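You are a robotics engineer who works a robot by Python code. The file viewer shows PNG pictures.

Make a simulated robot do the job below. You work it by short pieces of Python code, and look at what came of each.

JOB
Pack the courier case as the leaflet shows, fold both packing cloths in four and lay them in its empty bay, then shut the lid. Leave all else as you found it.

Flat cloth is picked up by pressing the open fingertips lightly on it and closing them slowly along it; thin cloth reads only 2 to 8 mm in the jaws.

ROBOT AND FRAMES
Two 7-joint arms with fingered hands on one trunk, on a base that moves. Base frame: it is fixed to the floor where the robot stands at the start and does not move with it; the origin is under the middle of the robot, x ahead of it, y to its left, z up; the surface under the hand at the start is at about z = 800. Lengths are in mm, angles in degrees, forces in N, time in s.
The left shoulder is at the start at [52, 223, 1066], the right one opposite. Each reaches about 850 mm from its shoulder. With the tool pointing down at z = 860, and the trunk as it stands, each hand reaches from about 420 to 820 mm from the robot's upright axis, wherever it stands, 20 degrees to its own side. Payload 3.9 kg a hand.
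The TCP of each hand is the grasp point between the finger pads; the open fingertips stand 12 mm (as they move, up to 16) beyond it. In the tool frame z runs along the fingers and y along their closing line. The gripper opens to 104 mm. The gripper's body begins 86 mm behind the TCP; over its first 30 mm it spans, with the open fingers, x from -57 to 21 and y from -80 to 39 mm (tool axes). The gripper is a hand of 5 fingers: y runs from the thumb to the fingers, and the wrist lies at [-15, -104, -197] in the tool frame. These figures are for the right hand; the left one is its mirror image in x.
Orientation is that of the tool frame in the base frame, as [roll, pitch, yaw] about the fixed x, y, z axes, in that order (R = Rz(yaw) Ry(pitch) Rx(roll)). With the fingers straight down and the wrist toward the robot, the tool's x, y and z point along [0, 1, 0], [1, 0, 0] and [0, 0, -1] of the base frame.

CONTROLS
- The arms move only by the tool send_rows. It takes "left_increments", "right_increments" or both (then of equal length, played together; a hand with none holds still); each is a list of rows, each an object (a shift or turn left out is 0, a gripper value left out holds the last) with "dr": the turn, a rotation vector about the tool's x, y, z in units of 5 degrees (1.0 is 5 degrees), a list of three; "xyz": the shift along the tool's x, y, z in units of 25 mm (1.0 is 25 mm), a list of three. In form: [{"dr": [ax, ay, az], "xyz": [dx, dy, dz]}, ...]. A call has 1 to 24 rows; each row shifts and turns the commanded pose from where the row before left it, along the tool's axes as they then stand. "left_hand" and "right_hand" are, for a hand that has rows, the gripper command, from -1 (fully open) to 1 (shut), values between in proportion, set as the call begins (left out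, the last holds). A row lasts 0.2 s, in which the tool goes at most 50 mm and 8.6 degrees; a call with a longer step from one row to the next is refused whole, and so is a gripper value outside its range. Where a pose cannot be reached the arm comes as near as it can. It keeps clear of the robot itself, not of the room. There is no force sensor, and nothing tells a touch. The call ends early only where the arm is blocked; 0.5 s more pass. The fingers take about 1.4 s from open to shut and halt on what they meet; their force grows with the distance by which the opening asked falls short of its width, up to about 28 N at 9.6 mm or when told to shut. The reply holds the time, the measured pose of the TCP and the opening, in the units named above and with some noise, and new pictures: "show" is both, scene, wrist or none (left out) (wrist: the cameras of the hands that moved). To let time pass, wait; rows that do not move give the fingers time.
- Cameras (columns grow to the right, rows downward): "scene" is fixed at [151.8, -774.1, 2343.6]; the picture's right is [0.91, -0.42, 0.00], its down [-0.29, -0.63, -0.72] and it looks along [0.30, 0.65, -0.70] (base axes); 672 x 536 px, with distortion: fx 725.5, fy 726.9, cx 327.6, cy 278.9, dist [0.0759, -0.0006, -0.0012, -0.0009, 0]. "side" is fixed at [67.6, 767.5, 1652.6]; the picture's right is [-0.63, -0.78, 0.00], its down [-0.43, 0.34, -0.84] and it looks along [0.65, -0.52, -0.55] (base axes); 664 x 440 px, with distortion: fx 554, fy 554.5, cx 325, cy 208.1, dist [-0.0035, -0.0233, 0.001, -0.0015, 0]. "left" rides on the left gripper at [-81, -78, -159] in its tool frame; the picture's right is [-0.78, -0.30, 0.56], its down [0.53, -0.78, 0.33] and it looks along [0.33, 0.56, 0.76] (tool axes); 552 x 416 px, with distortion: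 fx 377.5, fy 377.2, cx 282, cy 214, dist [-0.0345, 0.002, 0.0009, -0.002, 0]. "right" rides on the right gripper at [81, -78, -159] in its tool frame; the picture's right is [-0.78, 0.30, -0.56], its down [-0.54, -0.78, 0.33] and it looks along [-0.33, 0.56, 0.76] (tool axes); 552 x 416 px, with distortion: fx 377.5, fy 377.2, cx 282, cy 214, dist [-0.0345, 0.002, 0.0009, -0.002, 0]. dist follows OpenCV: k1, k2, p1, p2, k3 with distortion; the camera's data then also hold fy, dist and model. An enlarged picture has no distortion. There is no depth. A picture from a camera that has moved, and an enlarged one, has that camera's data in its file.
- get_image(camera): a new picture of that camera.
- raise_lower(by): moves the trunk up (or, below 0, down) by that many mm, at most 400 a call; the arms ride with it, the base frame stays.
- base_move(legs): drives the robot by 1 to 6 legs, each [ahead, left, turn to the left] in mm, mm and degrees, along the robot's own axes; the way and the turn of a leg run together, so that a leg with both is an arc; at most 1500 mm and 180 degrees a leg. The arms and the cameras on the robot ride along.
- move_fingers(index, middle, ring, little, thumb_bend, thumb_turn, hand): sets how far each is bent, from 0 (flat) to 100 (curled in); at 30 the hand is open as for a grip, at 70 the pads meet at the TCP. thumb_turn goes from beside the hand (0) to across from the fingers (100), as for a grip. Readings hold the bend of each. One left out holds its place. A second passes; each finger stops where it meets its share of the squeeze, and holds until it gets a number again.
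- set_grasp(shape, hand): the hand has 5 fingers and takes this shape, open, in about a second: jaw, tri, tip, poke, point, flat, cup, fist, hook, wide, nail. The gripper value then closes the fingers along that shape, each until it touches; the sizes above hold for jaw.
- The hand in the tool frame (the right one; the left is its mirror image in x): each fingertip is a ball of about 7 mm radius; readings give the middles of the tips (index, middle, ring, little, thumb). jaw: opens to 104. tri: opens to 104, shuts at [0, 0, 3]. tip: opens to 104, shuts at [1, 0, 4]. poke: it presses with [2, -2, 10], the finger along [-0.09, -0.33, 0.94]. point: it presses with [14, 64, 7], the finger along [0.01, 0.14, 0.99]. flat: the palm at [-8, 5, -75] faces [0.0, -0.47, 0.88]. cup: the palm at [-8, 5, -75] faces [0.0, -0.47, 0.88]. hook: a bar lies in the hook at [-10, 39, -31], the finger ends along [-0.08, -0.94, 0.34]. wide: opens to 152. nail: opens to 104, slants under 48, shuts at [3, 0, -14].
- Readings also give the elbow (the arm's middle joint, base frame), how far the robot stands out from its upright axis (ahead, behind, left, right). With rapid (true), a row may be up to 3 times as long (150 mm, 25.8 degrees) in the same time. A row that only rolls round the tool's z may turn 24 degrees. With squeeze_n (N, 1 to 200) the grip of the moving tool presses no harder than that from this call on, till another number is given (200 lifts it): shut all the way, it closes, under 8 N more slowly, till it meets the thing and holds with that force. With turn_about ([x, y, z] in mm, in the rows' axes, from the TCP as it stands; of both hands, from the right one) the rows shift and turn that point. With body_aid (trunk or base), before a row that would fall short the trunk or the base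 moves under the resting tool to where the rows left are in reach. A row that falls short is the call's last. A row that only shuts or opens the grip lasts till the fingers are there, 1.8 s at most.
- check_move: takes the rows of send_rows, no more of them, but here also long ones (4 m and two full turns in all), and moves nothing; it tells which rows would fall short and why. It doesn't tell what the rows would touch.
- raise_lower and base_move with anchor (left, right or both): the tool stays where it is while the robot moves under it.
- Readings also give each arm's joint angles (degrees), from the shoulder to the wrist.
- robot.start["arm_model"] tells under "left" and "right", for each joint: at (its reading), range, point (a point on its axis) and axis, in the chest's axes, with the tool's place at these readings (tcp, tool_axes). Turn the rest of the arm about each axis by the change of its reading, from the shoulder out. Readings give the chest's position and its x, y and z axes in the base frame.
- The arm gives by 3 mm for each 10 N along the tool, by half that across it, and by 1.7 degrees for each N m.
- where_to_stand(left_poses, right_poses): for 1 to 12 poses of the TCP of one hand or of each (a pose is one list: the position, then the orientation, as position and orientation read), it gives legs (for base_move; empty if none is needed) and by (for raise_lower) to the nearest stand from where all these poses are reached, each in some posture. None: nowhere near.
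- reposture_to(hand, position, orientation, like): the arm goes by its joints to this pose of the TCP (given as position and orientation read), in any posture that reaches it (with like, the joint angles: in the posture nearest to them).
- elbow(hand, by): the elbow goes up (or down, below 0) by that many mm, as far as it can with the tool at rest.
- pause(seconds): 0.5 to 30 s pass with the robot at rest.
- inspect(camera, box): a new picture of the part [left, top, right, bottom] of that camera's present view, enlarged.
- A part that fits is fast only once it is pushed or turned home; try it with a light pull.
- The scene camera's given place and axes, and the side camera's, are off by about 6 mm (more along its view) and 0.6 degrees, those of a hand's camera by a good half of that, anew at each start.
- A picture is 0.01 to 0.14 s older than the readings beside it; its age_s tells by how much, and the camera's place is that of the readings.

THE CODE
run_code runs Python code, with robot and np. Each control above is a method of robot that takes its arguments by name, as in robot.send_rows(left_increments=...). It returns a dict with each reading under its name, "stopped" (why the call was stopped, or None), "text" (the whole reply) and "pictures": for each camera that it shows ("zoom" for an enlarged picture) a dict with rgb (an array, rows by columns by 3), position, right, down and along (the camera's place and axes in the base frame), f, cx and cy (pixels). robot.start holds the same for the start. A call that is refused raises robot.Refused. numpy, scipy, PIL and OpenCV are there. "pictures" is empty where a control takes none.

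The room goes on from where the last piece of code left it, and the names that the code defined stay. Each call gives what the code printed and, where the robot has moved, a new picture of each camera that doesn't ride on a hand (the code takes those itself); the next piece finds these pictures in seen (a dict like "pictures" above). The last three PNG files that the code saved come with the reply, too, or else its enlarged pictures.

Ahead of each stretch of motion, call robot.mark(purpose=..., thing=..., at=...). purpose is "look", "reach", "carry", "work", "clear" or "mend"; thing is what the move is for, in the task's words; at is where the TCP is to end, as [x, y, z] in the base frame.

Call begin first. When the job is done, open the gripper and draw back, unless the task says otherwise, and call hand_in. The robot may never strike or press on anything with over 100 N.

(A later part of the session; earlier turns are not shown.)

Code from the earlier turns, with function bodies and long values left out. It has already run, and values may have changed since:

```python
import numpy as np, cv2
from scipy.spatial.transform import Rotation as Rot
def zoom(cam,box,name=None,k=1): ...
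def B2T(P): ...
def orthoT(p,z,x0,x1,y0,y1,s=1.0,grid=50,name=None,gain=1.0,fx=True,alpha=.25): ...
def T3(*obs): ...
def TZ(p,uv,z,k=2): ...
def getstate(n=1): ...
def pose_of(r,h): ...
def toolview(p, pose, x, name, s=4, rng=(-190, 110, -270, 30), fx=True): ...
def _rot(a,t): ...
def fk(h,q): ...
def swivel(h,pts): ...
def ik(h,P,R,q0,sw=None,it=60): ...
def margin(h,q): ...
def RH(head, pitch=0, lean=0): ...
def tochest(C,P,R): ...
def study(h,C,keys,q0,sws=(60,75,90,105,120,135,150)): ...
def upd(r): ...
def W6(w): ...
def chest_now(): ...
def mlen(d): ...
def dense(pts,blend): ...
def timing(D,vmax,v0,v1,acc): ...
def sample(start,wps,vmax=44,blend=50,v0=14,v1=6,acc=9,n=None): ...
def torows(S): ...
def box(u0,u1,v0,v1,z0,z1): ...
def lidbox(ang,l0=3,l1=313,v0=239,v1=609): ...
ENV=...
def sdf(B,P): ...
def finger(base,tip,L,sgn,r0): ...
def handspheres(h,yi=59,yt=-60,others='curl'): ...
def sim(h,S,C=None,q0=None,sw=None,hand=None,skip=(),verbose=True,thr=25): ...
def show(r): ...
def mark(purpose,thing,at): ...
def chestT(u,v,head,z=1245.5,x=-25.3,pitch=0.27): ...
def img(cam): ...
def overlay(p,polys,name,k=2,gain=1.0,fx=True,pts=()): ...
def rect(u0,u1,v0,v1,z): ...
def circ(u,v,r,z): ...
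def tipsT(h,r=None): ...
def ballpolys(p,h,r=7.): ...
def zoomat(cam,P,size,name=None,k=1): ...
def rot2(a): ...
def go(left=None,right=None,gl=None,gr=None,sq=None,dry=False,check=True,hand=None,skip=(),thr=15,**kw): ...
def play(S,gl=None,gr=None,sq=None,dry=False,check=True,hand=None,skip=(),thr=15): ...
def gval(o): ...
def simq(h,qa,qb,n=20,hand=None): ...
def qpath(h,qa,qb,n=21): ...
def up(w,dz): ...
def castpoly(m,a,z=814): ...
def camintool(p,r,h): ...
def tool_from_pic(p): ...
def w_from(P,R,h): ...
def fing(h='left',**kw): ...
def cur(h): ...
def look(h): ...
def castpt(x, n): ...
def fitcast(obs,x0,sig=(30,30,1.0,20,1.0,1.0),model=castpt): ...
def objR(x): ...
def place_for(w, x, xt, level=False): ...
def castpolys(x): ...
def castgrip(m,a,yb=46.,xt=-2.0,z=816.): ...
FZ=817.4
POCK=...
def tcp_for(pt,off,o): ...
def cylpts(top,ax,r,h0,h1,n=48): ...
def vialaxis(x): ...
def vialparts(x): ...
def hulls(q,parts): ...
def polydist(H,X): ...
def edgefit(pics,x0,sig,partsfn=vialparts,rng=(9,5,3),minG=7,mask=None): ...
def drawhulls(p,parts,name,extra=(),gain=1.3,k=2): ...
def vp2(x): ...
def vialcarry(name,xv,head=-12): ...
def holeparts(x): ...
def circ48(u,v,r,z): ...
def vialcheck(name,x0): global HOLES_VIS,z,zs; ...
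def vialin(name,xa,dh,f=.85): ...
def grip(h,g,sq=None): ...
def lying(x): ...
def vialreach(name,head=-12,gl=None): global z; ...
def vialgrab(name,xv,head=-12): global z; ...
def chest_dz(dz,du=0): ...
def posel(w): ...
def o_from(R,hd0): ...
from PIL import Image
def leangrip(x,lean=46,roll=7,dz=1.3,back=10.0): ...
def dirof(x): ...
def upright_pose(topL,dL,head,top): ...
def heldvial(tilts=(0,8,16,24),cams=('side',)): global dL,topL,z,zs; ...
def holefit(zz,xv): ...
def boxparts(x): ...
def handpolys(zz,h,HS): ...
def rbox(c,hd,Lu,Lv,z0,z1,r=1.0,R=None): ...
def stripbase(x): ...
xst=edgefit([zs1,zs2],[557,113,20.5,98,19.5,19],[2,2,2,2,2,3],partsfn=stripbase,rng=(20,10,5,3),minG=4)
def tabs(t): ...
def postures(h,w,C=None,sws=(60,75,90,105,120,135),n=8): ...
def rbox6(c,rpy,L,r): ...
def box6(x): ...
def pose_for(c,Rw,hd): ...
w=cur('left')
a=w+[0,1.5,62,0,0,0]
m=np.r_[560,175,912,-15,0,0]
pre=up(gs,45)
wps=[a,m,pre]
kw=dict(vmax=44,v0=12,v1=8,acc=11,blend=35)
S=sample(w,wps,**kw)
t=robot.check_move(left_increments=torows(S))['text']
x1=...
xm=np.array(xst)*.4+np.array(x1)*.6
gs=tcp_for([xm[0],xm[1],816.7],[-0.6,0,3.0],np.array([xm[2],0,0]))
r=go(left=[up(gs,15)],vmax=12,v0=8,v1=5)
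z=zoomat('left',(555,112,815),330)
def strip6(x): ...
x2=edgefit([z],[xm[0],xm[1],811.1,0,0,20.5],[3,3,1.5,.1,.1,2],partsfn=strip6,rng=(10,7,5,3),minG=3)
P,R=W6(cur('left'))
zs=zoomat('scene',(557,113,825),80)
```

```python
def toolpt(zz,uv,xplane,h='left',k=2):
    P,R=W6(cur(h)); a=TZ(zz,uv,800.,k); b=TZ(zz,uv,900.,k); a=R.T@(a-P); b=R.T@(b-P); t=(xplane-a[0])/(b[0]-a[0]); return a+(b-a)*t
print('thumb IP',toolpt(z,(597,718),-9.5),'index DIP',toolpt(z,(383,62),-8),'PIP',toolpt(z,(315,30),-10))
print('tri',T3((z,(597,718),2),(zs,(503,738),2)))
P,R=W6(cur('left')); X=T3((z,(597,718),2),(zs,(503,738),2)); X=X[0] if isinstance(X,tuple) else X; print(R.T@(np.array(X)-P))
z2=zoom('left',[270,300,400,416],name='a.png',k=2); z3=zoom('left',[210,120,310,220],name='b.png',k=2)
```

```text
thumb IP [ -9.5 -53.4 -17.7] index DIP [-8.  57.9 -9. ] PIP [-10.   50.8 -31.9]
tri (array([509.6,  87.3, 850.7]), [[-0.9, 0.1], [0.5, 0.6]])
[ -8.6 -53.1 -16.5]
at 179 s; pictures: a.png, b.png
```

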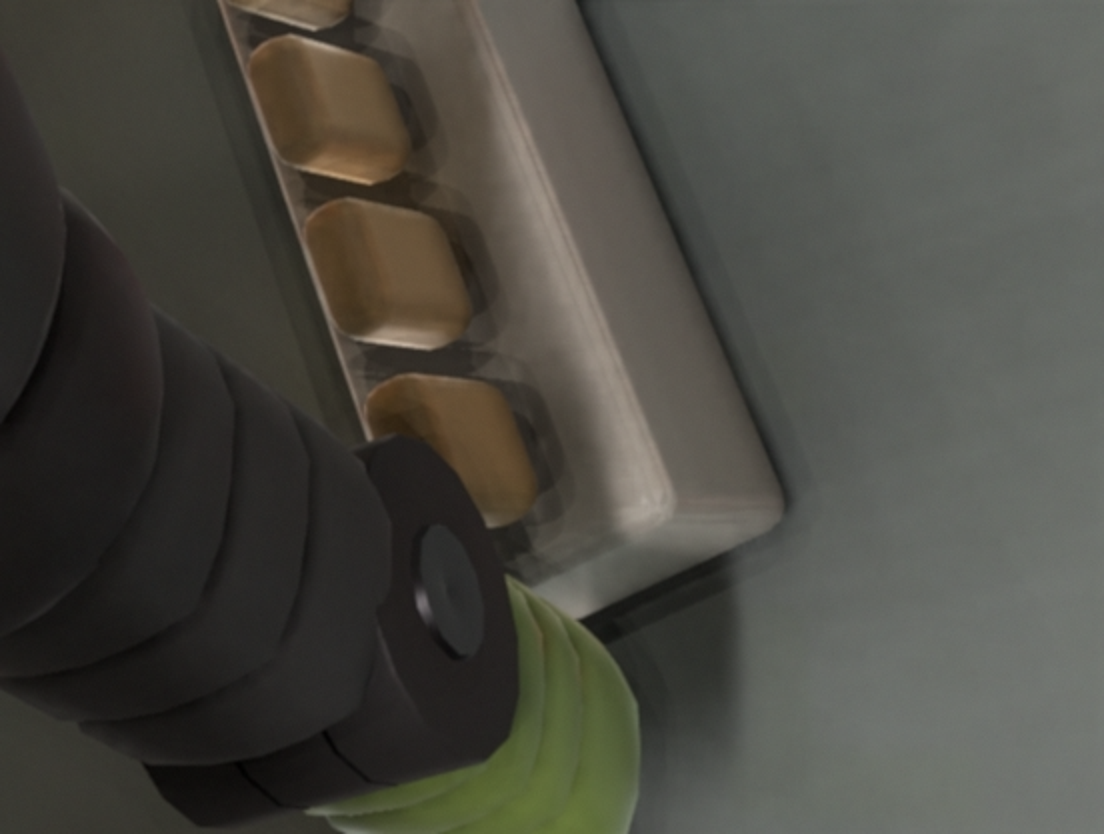

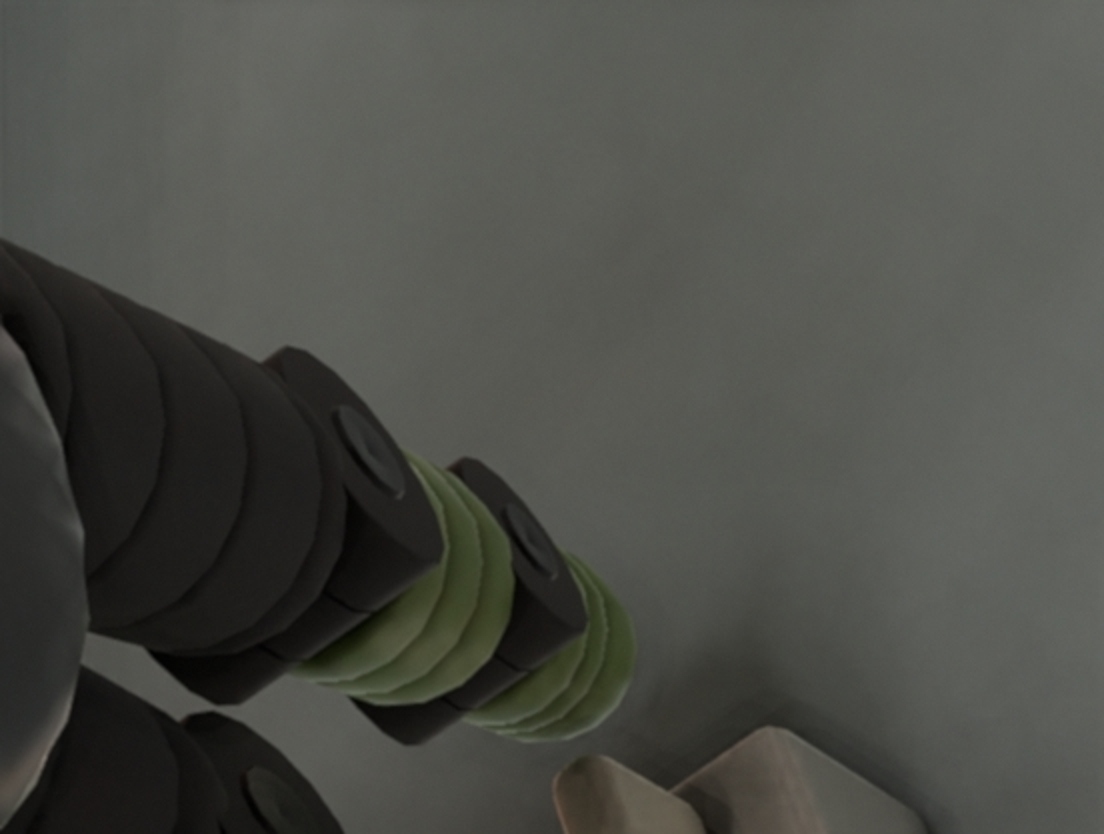

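```python
w=cur('left'); g=w+[-0.2,0.1,-14.4,0,0,0.2]
r=go(left=[g],vmax=6,v0=6,v1=3); print(r['left_fingertips'],r['left_opening'])
r=grip('left',1,12); print(r['left_fingertips'])
p=look('left'); print(cur('left'))
z=zoomat('left',(555,112,815),350); zs=zoomat('scene',(557,113,820),80)
x3=edgefit([z],[x2[0],x2[1],811.1,0,0,20.5],[3,3,1.5,2,2,2],partsfn=strip6,rng=(10,7,5,3),minG=3); drawhulls(z,strip6(x3),'a.png',ballpolys(z,'left',6.5),gain=1.5)
P,R=W6(cur('left')); print('strip centre in tool',R.T@(np.array(x3[:3])-P))
drawhulls(zs,stripbase(xst),'b.png',ballpolys(zs,'left',6.5))
```

```text
t=182.3 rows=3 stopped=None
 left: [558.1 115.4 819.9  20.5   0.5   0.2] err [1.9 1.4 0.1 0.  0.5 0.3] open 103.9 q [  55   35 -104  125   13  -99  118] sw 80 elbow [ 478.6  387.8 1078.8]
[[-0.3, 59.4, 1.9], [7.7, -4.2, -47.1], [24.7, -8.5, -56.0], [35.9, -8.6, -62.9], [-1.1, -60.5, 1.7]] 103.9
t 183.3 None open 101.0 [ 0.5 58.3  2. ] [ -0.3 -59.1   2.4]
[[0.5, 58.3, 2.0], [7.7, -4.1, -52.7], [25.2, -7.1, -61.2], [35.5, -7.5, -66.2], [-0.3, -59.1, 2.4]]
[557.2 115.5 822.1  20.5   0.    0.1]
edgefit [557.6 115.5 810.7   3.7  -0.4  20.6] n 159 inl 148
strip centre in tool [-0.1  0.4 11.4]
at 183 s; pictures: scene, side, a.png, b.png
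```

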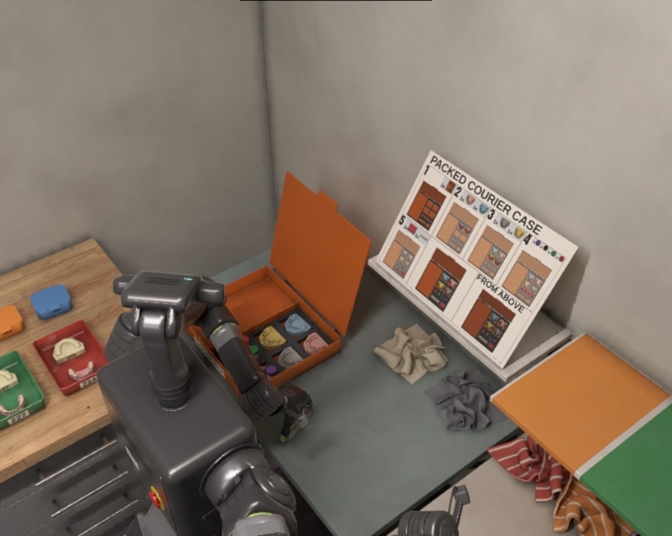

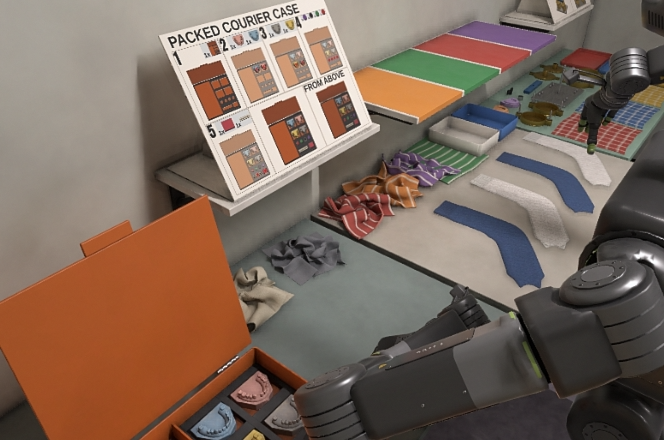

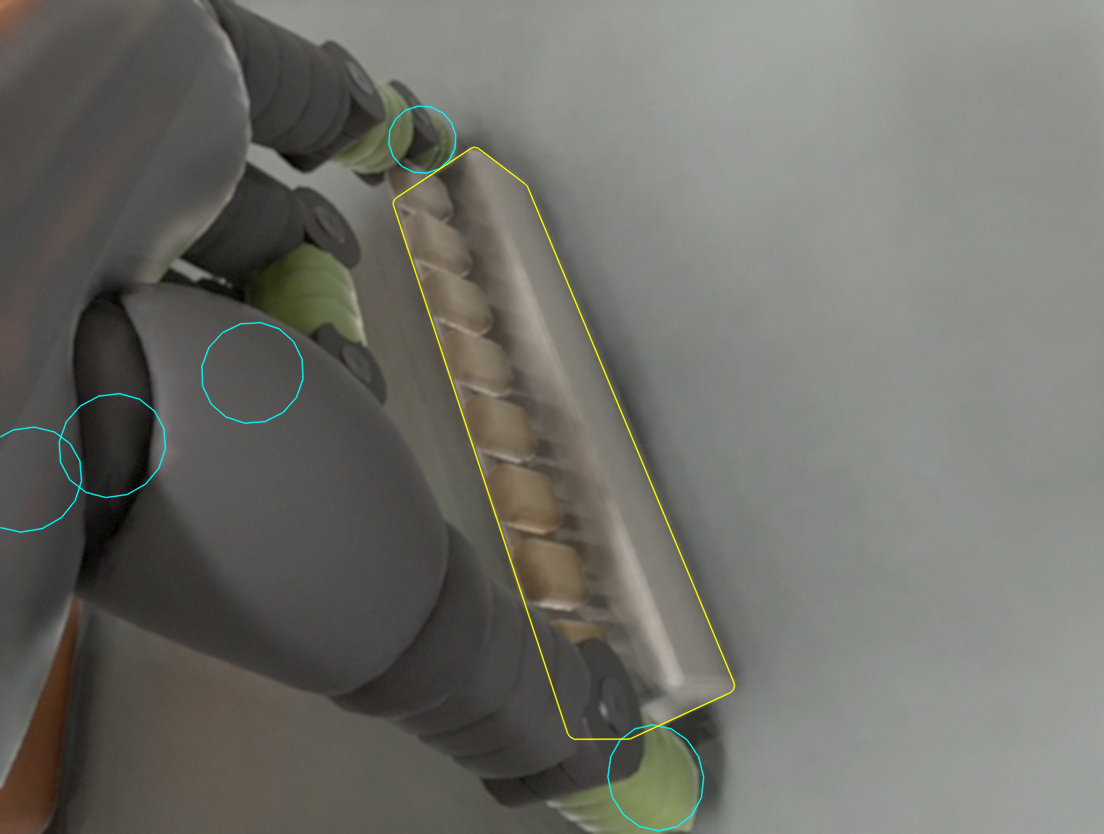

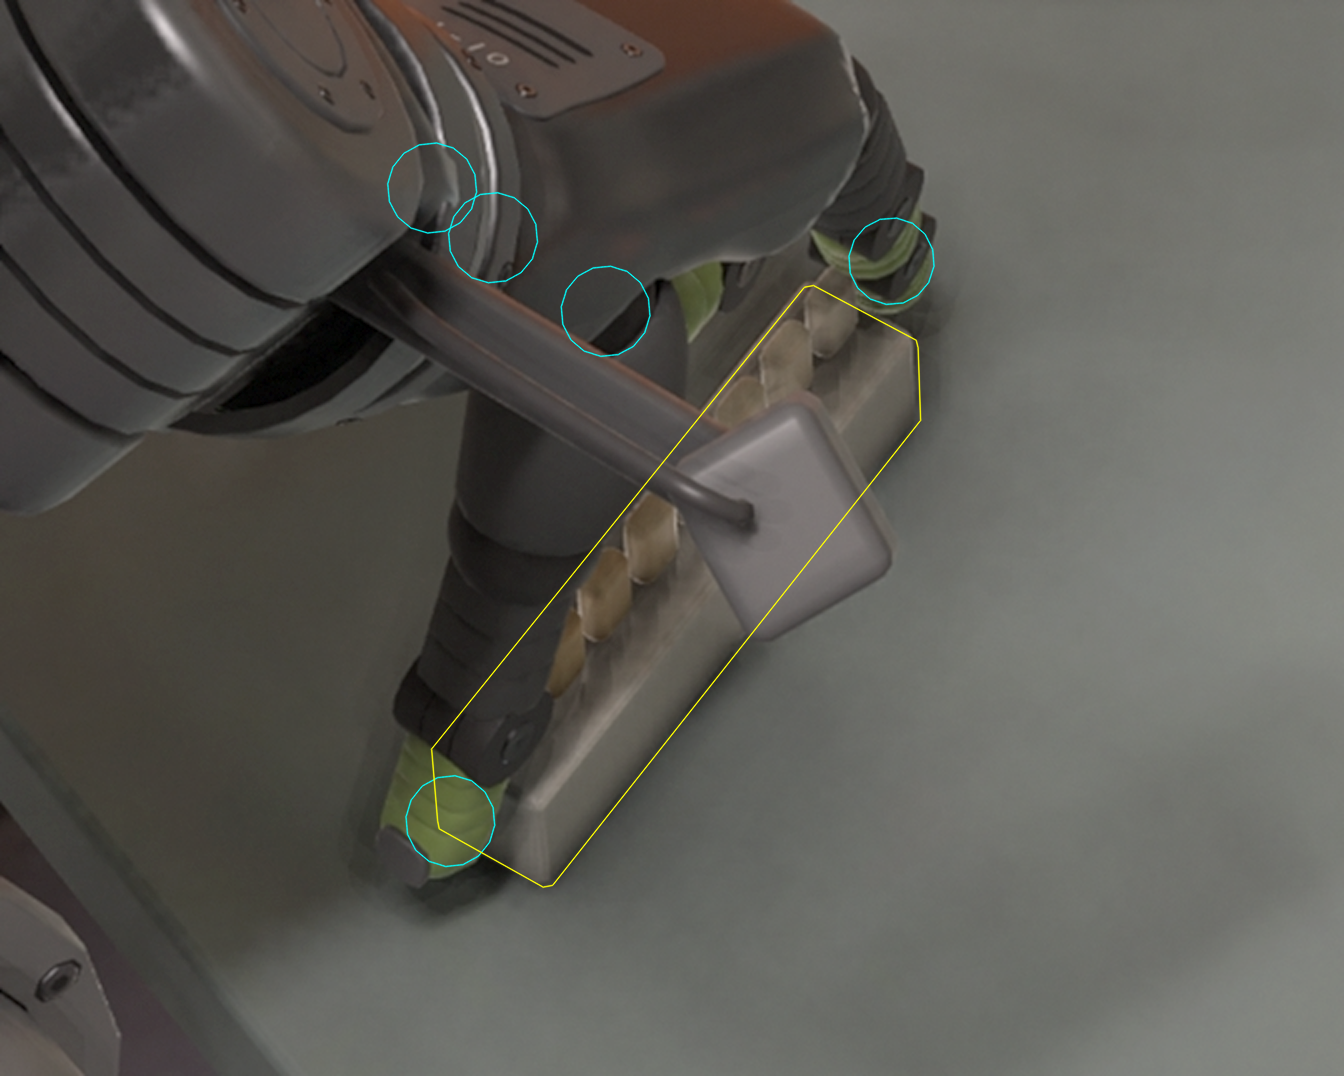

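```python
mark('carry','shade strip',[528.5,376,830])
w=cur('left'); r=go(left=[up(w,20)],vmax=7,v0=4,v1=6); print(r['left_fingertips'],r['left_opening'])
p=look('left'); print(cur('left'))
z=zoomat('left',(555,112,835),350); zs=zoomat('scene',(557,113,835),80)
def strip6(x):
    Rm=Rot.from_euler('xyz',x[3:6],degrees=True).as_matrix()
    return [rbox6(x[:3],x[3:6],[100.2,20.3,20.6],1.2)]
x4=edgefit([z],x3+[0,0,19,0,0,0],[3,3,3,2,3,2],partsfn=strip6,rng=(14,10,7,5,3),minG=3); drawhulls(z,strip6(x4),'a.png',ballpolys(z,'left',6.5),gain=1.5)
P,R=W6(cur('left')); print('strip centre in tool',R.T@(np.array(x4[:3])-P))
x5=edgefit([z,zs],x4,[3,3,3,2,3,2],partsfn=strip6,rng=(10,7,5,3),minG=3)
drawhulls(zs,strip6(x5),'b.png',ballpolys(zs,'left',6.5))
```

```text
t=184.4 rows=3 stopped=None
 left: [557.1 114.4 839.8  20.5   0.1   0.1] err [-0.1 -1.1 -2.3  0.   0.1  0. ] open 100.7 q [  56   36 -102  128   15 -102  117] sw 79 elbow [ 480.3  391.3 1084.2]
[[0.2, 55.9, 3.2], [7.7, -4.1, -52.7], [25.0, -6.1, -61.0], [37.5, -6.8, -66.6], [-0.3, -59.1, 2.4]] 100.7
[556.9 114.8 840.   20.5   0.1   0. ]
edgefit [555.9 114.  827.7  -0.9   0.5  20.7] n 163 inl 154
strip centre in tool [-0.5 -1.2 12.3]
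edgefit [555.9 114.3 826.3  -0.4  -0.9  20.1] n 295 inl 272
at 184 s; pictures: scene, side, a.png, b.png
```

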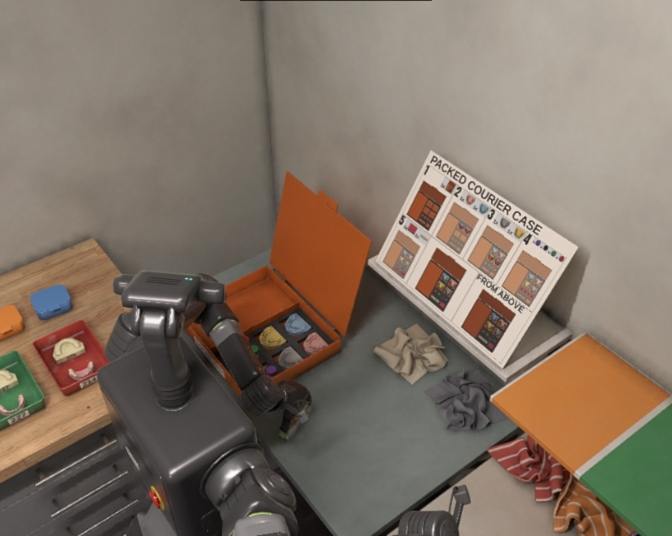

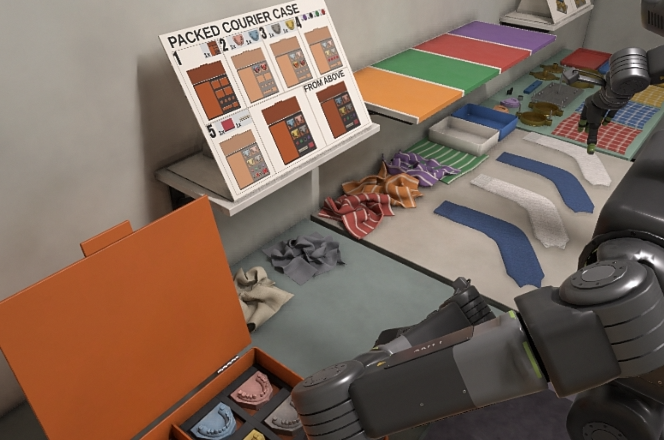

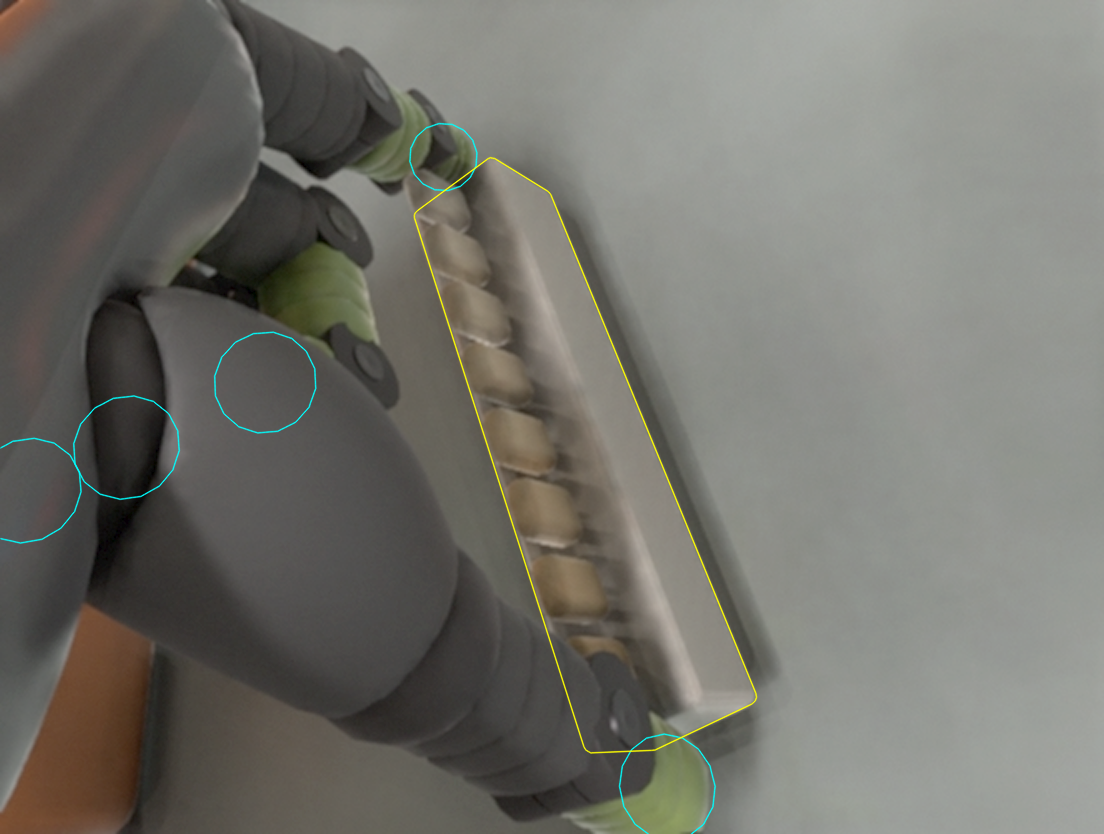

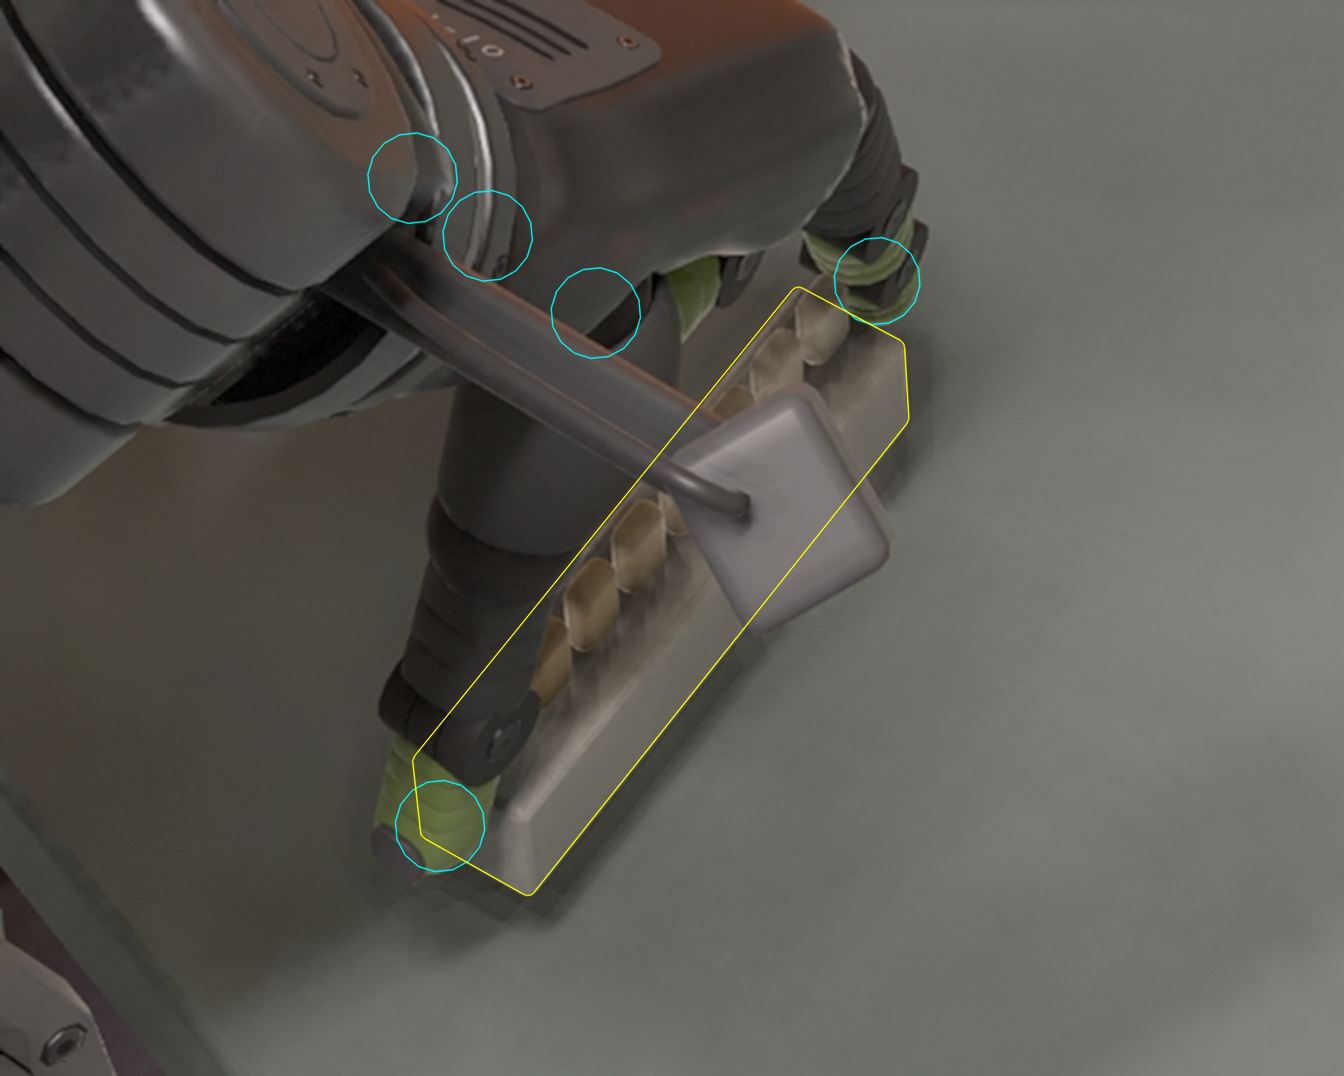

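```python
import cv2
bx=[200,110,470,400]
za=zoom('left',bx)
r=robot.pause(seconds=1.5); upd(r); print(r['left_fingertips'],r['left_opening'])
zb=zoom('left',bx)
ga,gb_=[cv2.cvtColor(q['rgb'],cv2.COLOR_RGB2GRAY).astype(np.float32) for q in (za,zb)]
Image.fromarray(np.dstack([ga,gb_,gb_]).clip(0,160).__mul__(1.55).astype(np.uint8)).resize((1104,832)).save('a.png')
p=look('left'); P,R=W6(cur('left'))
x5=edgefit([zb],x4,[3,3,3,2,3,2],partsfn=strip6,rng=(7,5,3),minG=3); print(R.T@(np.array(x5[:3])-P))
```

```text
[[0.0, 55.1, 2.3], [7.9, -1.9, -57.6], [25.9, -4.8, -64.6], [37.2, -6.5, -69.8], [0.5, -56.4, 2.4]] 93.1
edgefit [557.4 114.3 827.2  -1.3  -0.1  20.8] n 144 inl 133
[-0.6  0.3 12.4]
at 186 s; pictures: scene, side, a.png
```

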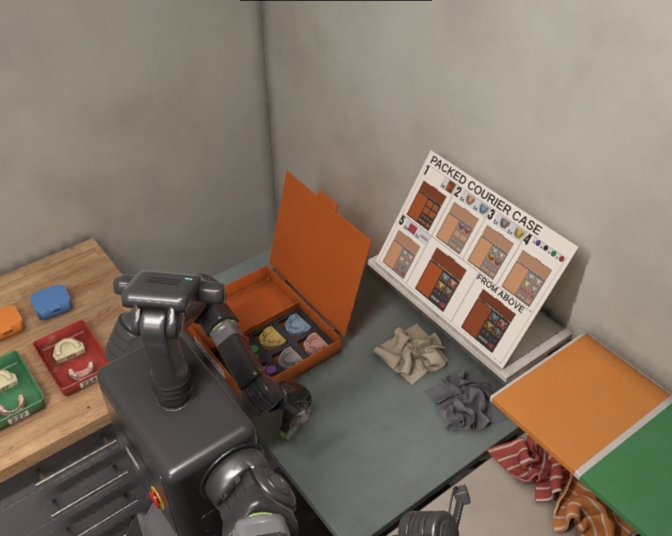

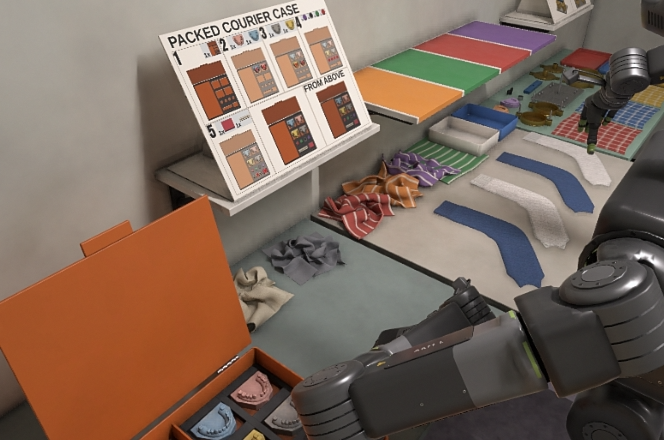

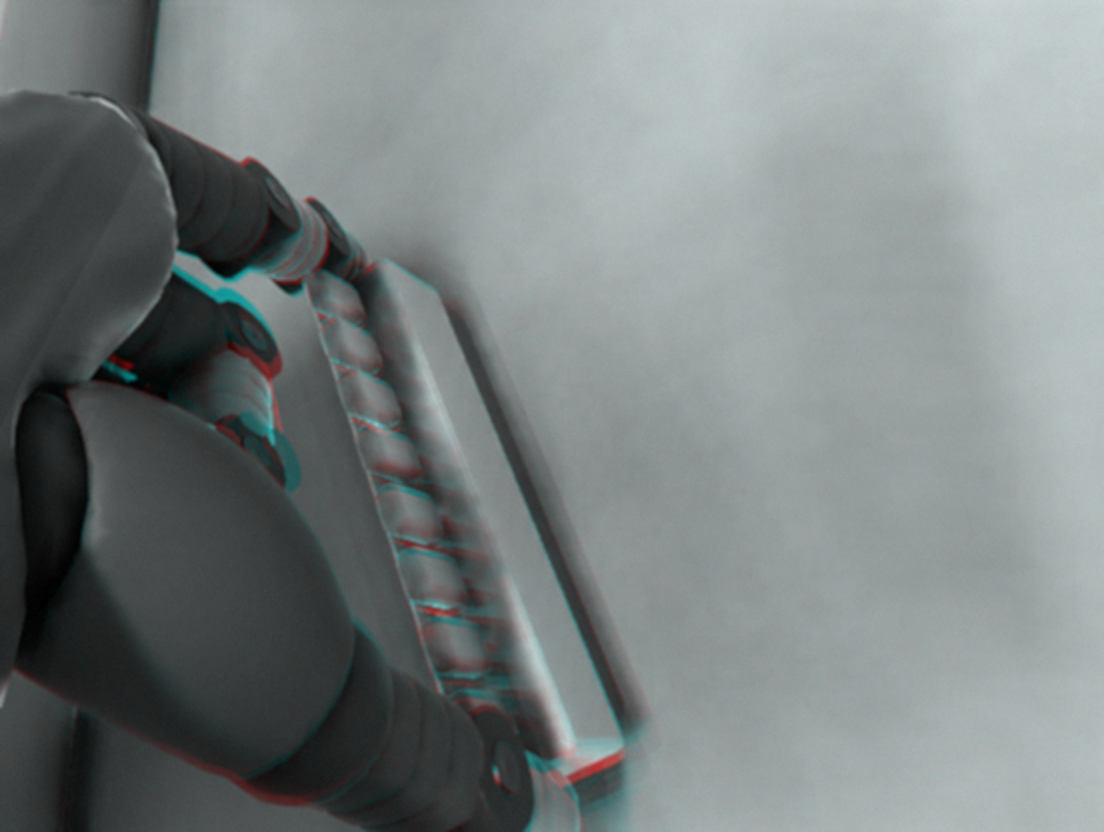

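```python
w=cur('left'); P,R=W6(w); cL=R.T@(np.array(x5[:3])-P); RL=R.T@Rot.from_euler('xyz',[0,0,x5[5]],degrees=True).as_matrix()
ps=pose_for([528.55,375.5,804.5+10.3],Rot.from_euler('z',90,degrees=True).as_matrix(),90); print(ps)
wp=up(ps,13+8); a=w.copy(); a[2]=897; a[3]+=4; b=wp+[6,-8,0,-2,0,0]; b[2]=903
wps=[a,b,wp]; kw=dict(vmax=34,v0=8,v1=6,acc=8,blend=28)
S=sample(w,wps,**kw)
for sw in (70,80,100): sim('left',S,sw=sw,hand=handspheres('left',55,-57),thr=20,skip=('table','foam'))
t=robot.check_move(left_increments=torows(S))['text']; print(len(S),t[:300])
```

```text
[528.  375.2 827.2  89.7   0.1   0. ]
left n=16 margin(-7, 'j6', 10) fails[] q_end [   8   56  -35  124   21 -116  130] {'cdiv/index': (5.7, 16), 'redbox/thumb': (12.4, 16)}
left n=16 margin(-3, 'j6', 12) fails[] q_end [  19   62  -50  124   29 -112  139] {'cdiv/index': (5.7, 16), 'redbox/thumb': (12.4, 16)}
left n=16 margin(7, 'j4', 6) fails[] q_end [  58   68  -96  124   42 -101  154] {'cdiv/index': (5.7, 16), 'redbox/thumb': (12.4, 16)}
17 every row is in reach
left fingertips at the last pose, as now bent (base frame): [[426.0, 530.0, 846.0], [430.0, 472.0, 907.0], [414.0, 467.0, 914.0], [402.0, 462.0, 919.0], [449.0, 421.0, 846.0]]
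at 186 s; pictures: scene, side
```

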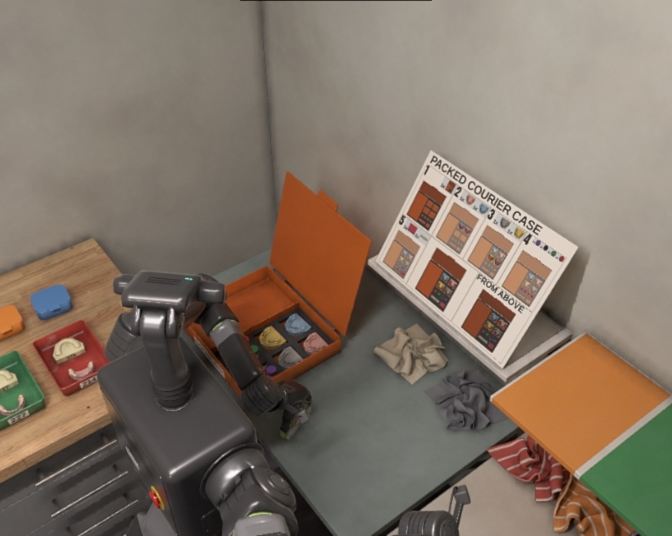

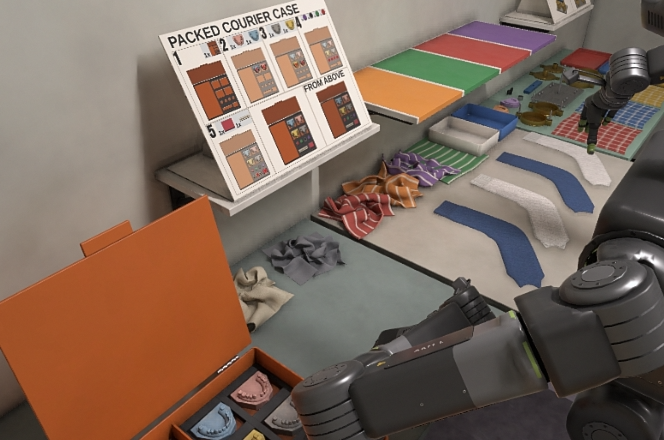

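```python
r=go(left=wps,**kw); print(r['left_fingertips'],r['left_opening'])
p=look('left'); w=cur('left'); print(w); P,R=W6(w)
z=zoomat('left',(528.5,372,826),350); zs=zoomat('scene',(528.5,376,830),75)
x0=np.r_[P+R@cL,Rot.from_matrix(R@RL).as_euler('xyz',degrees=True)]
xa=edgefit([z],x0,[3,3,1.5,2,2,2],partsfn=strip6,rng=(10,7,5,3),minG=3); print(R.T@(np.array(xa[:3])-P))
pk=[np.array(POCK[4])]
drawhulls(z,strip6(xa)+pk,'a.png',gain=1.5)
xs=edgefit([zs],xa,[2,2,.3,1,1,1],partsfn=strip6,rng=(8,5,3),minG=3); drawhulls(zs,strip6(xs)+pk,'b.png')
orthoT(z,FZ,490,570,305,450,s=7,grid=5,name='c.png',gain=1.6)
```

```text
t=190.2 rows=16 stopped=None
 left: [527.4 375.  849.   89.7   0.4   0.2] err [-0.6 -0.1  0.8 -0.   0.3  0.2] open 93.2 q [  51   68  -88  124   40 -104  152] sw 96 elbow [ 366.9  514.2 1157.6]
[[0.0, 55.1, 2.3], [7.9, -1.9, -57.6], [24.9, -4.5, -65.7], [36.9, -6.1, -71.0], [1.4, -56.2, 1.7]] 93.2
[525.8 375.5 848.6  89.7   0.4   0.1]
edgefit [525.5 376.2 835.8  -0.5  -0.7  89.3] n 167 inl 158
[ 0.3  0.7 12.8]
edgefit [527.1 376.8 835.8  -0.3  -2.5  89.6] n 142 inl 126
at 190 s; pictures: scene, side, a.png, b.png, c.png
```

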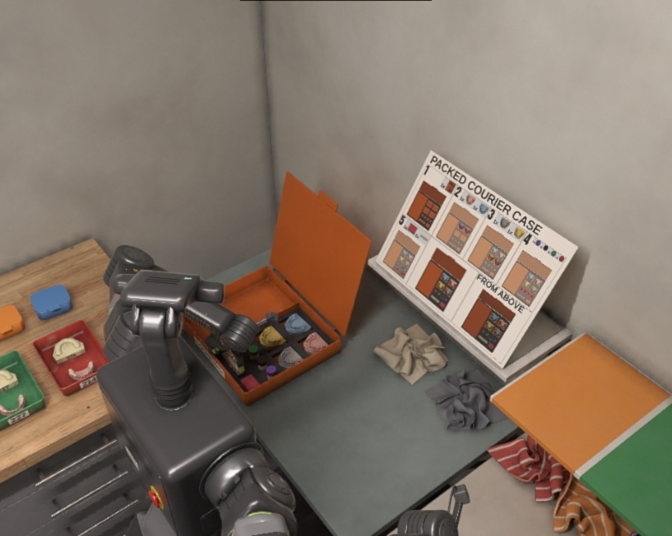

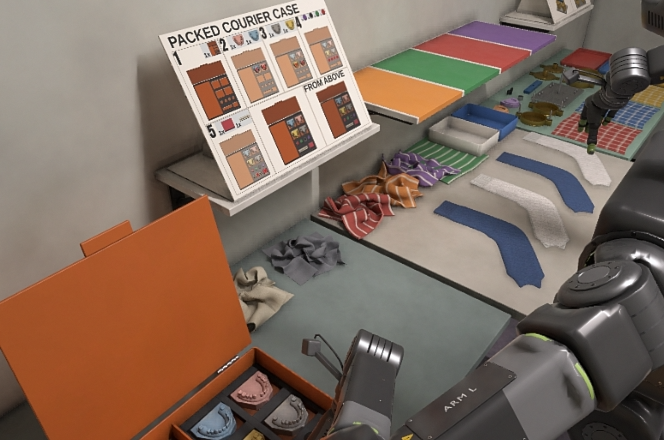

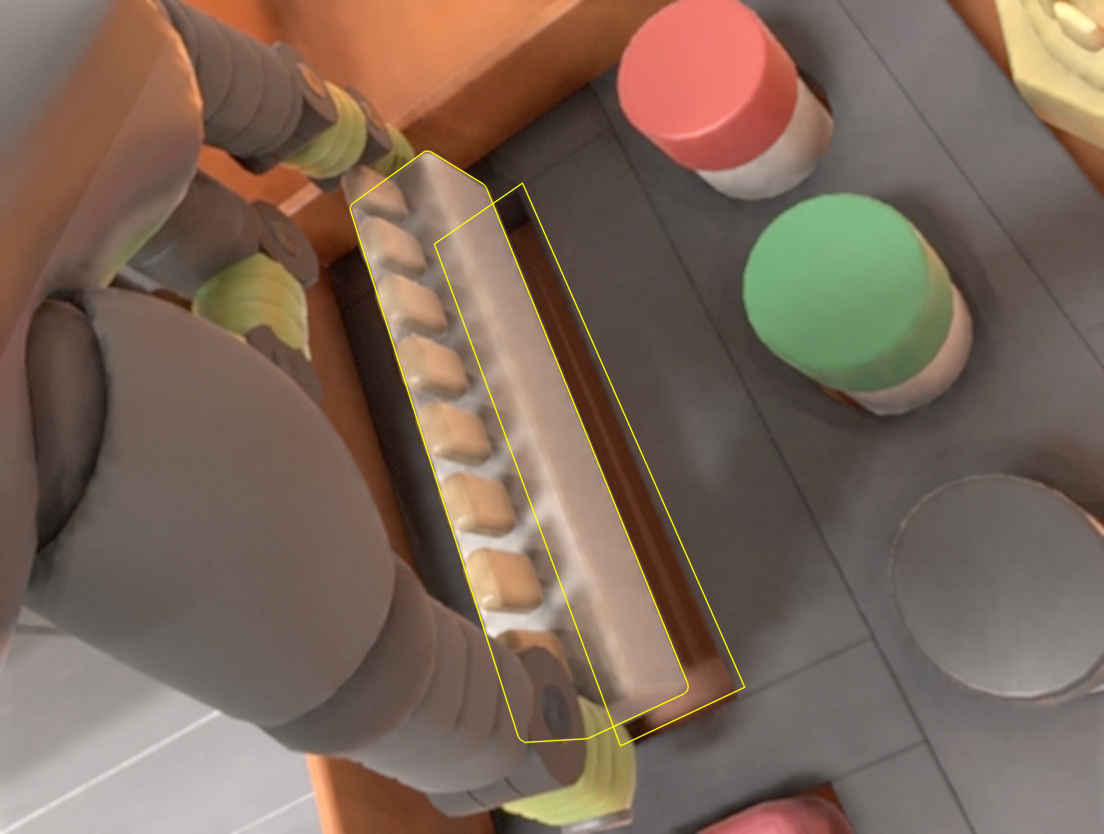

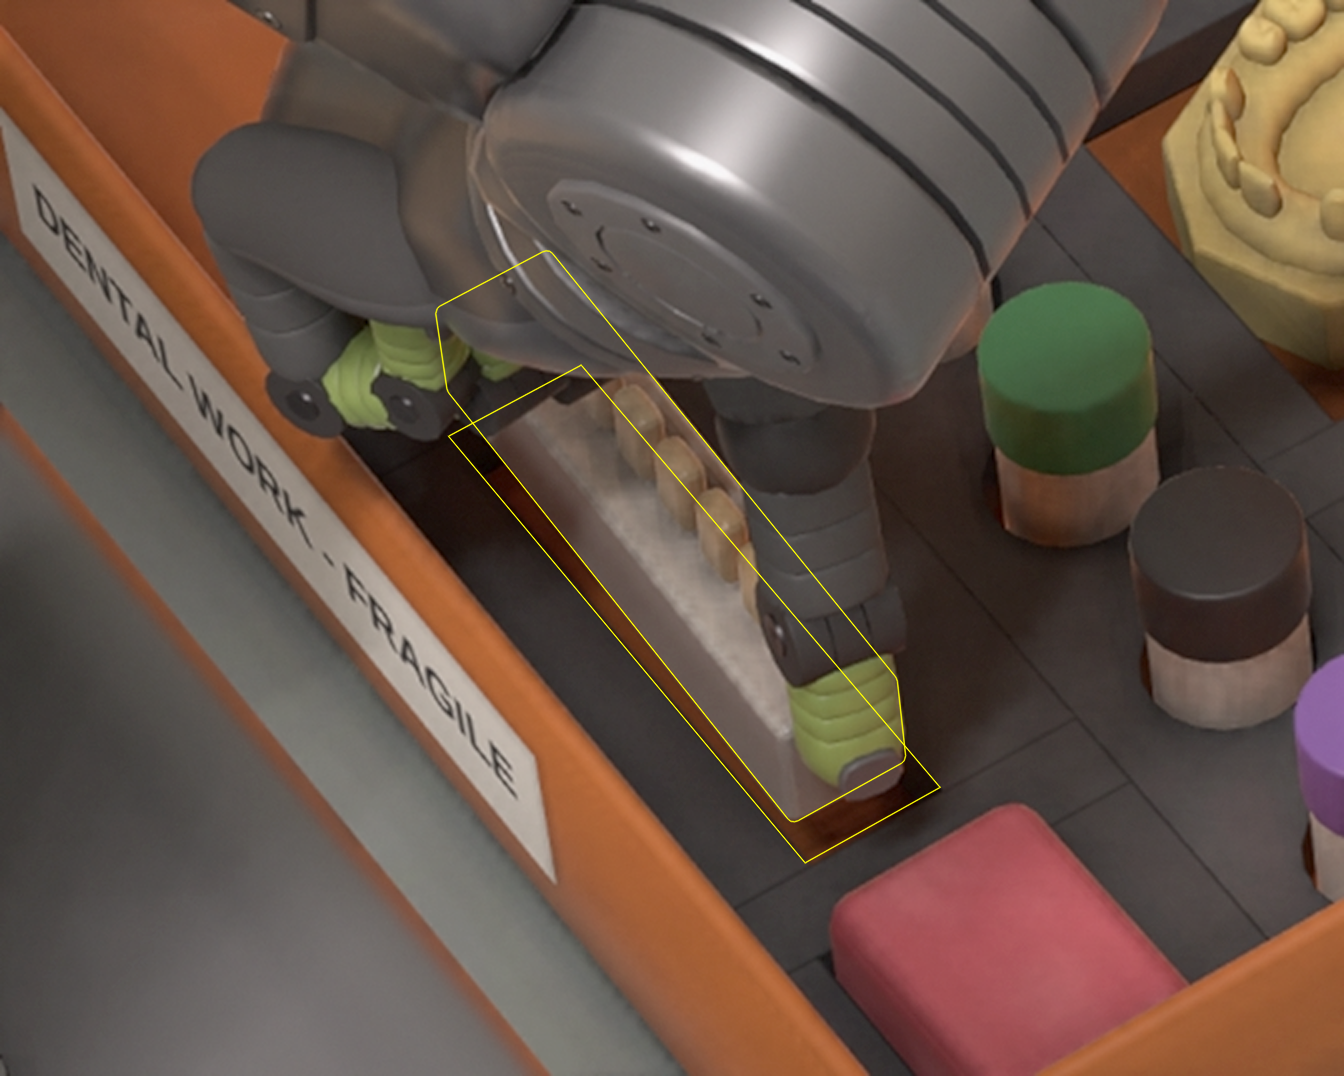

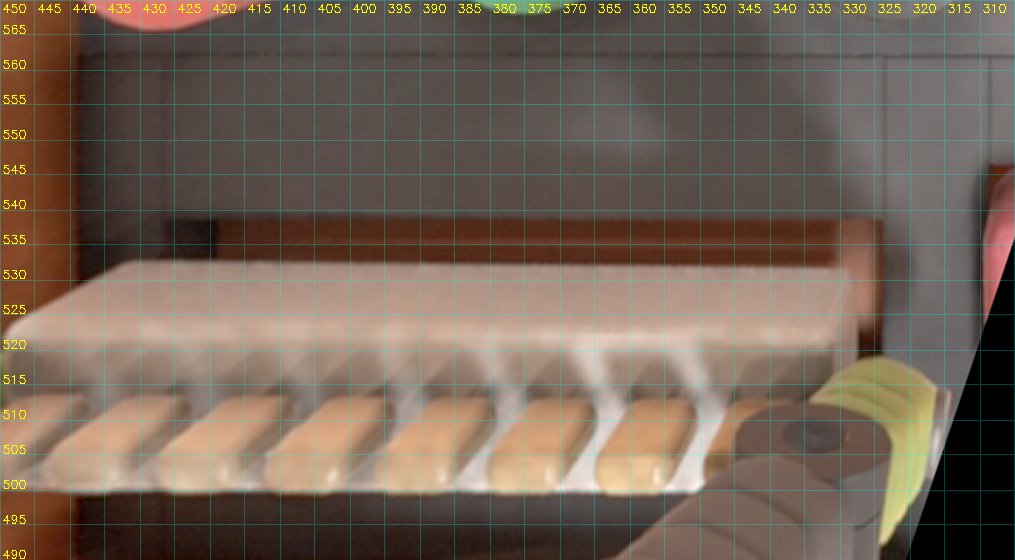

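```python
w=cur('left'); d=np.array([1.4,-1.0,0,0.6,0,0]); a_=up(w+d,-4); b_=up(w+d,-18)
r=go(left=[a_,b_],vmax=5,v0=5,v1=4,blend=2); print(r['left_fingertips'],r['left_opening'])
p=look('left'); w=cur('left'); print(w); P,R=W6(w)
z=zoomat('left',(528.5,372,815),350); zs=zoomat('scene',(528.5,376,822),75)
xa2=edgefit([z],[527,375.2,818,0,0,90],[3,3,3,2,2,2],partsfn=strip6,rng=(10,7,5,3),minG=3); print(R.T@(np.array(xa2[:3])-P))
drawhulls(z,[],'a.png',gain=1.5); drawhulls(zs,[],'b.png')
```

```text
t=191.4 rows=4 stopped=None
 left: [528.  374.9 831.4  90.3   0.4   0.1] err [ 0.7  0.4  0.8 -0.  -0.  -0. ] open 92.7 q [  49   66  -88  122   39 -103  153] sw 97 elbow [ 366.5  508.6 1146.5]
[[0.0, 55.1, 2.3], [7.9, -1.9, -57.6], [24.9, -4.5, -65.7], [36.9, -6.1, -71.0], [0.7, -56.8, 1.9]] 92.7
[528.5 375.2 831.8  90.4   0.4   0.1]
edgefit [526.9 376.3 817.1  12.6  -8.5  86.3] n 166 inl 153
[ 1.5  1.  14.7]
at 191 s; pictures: scene, side, a.png, b.png
```

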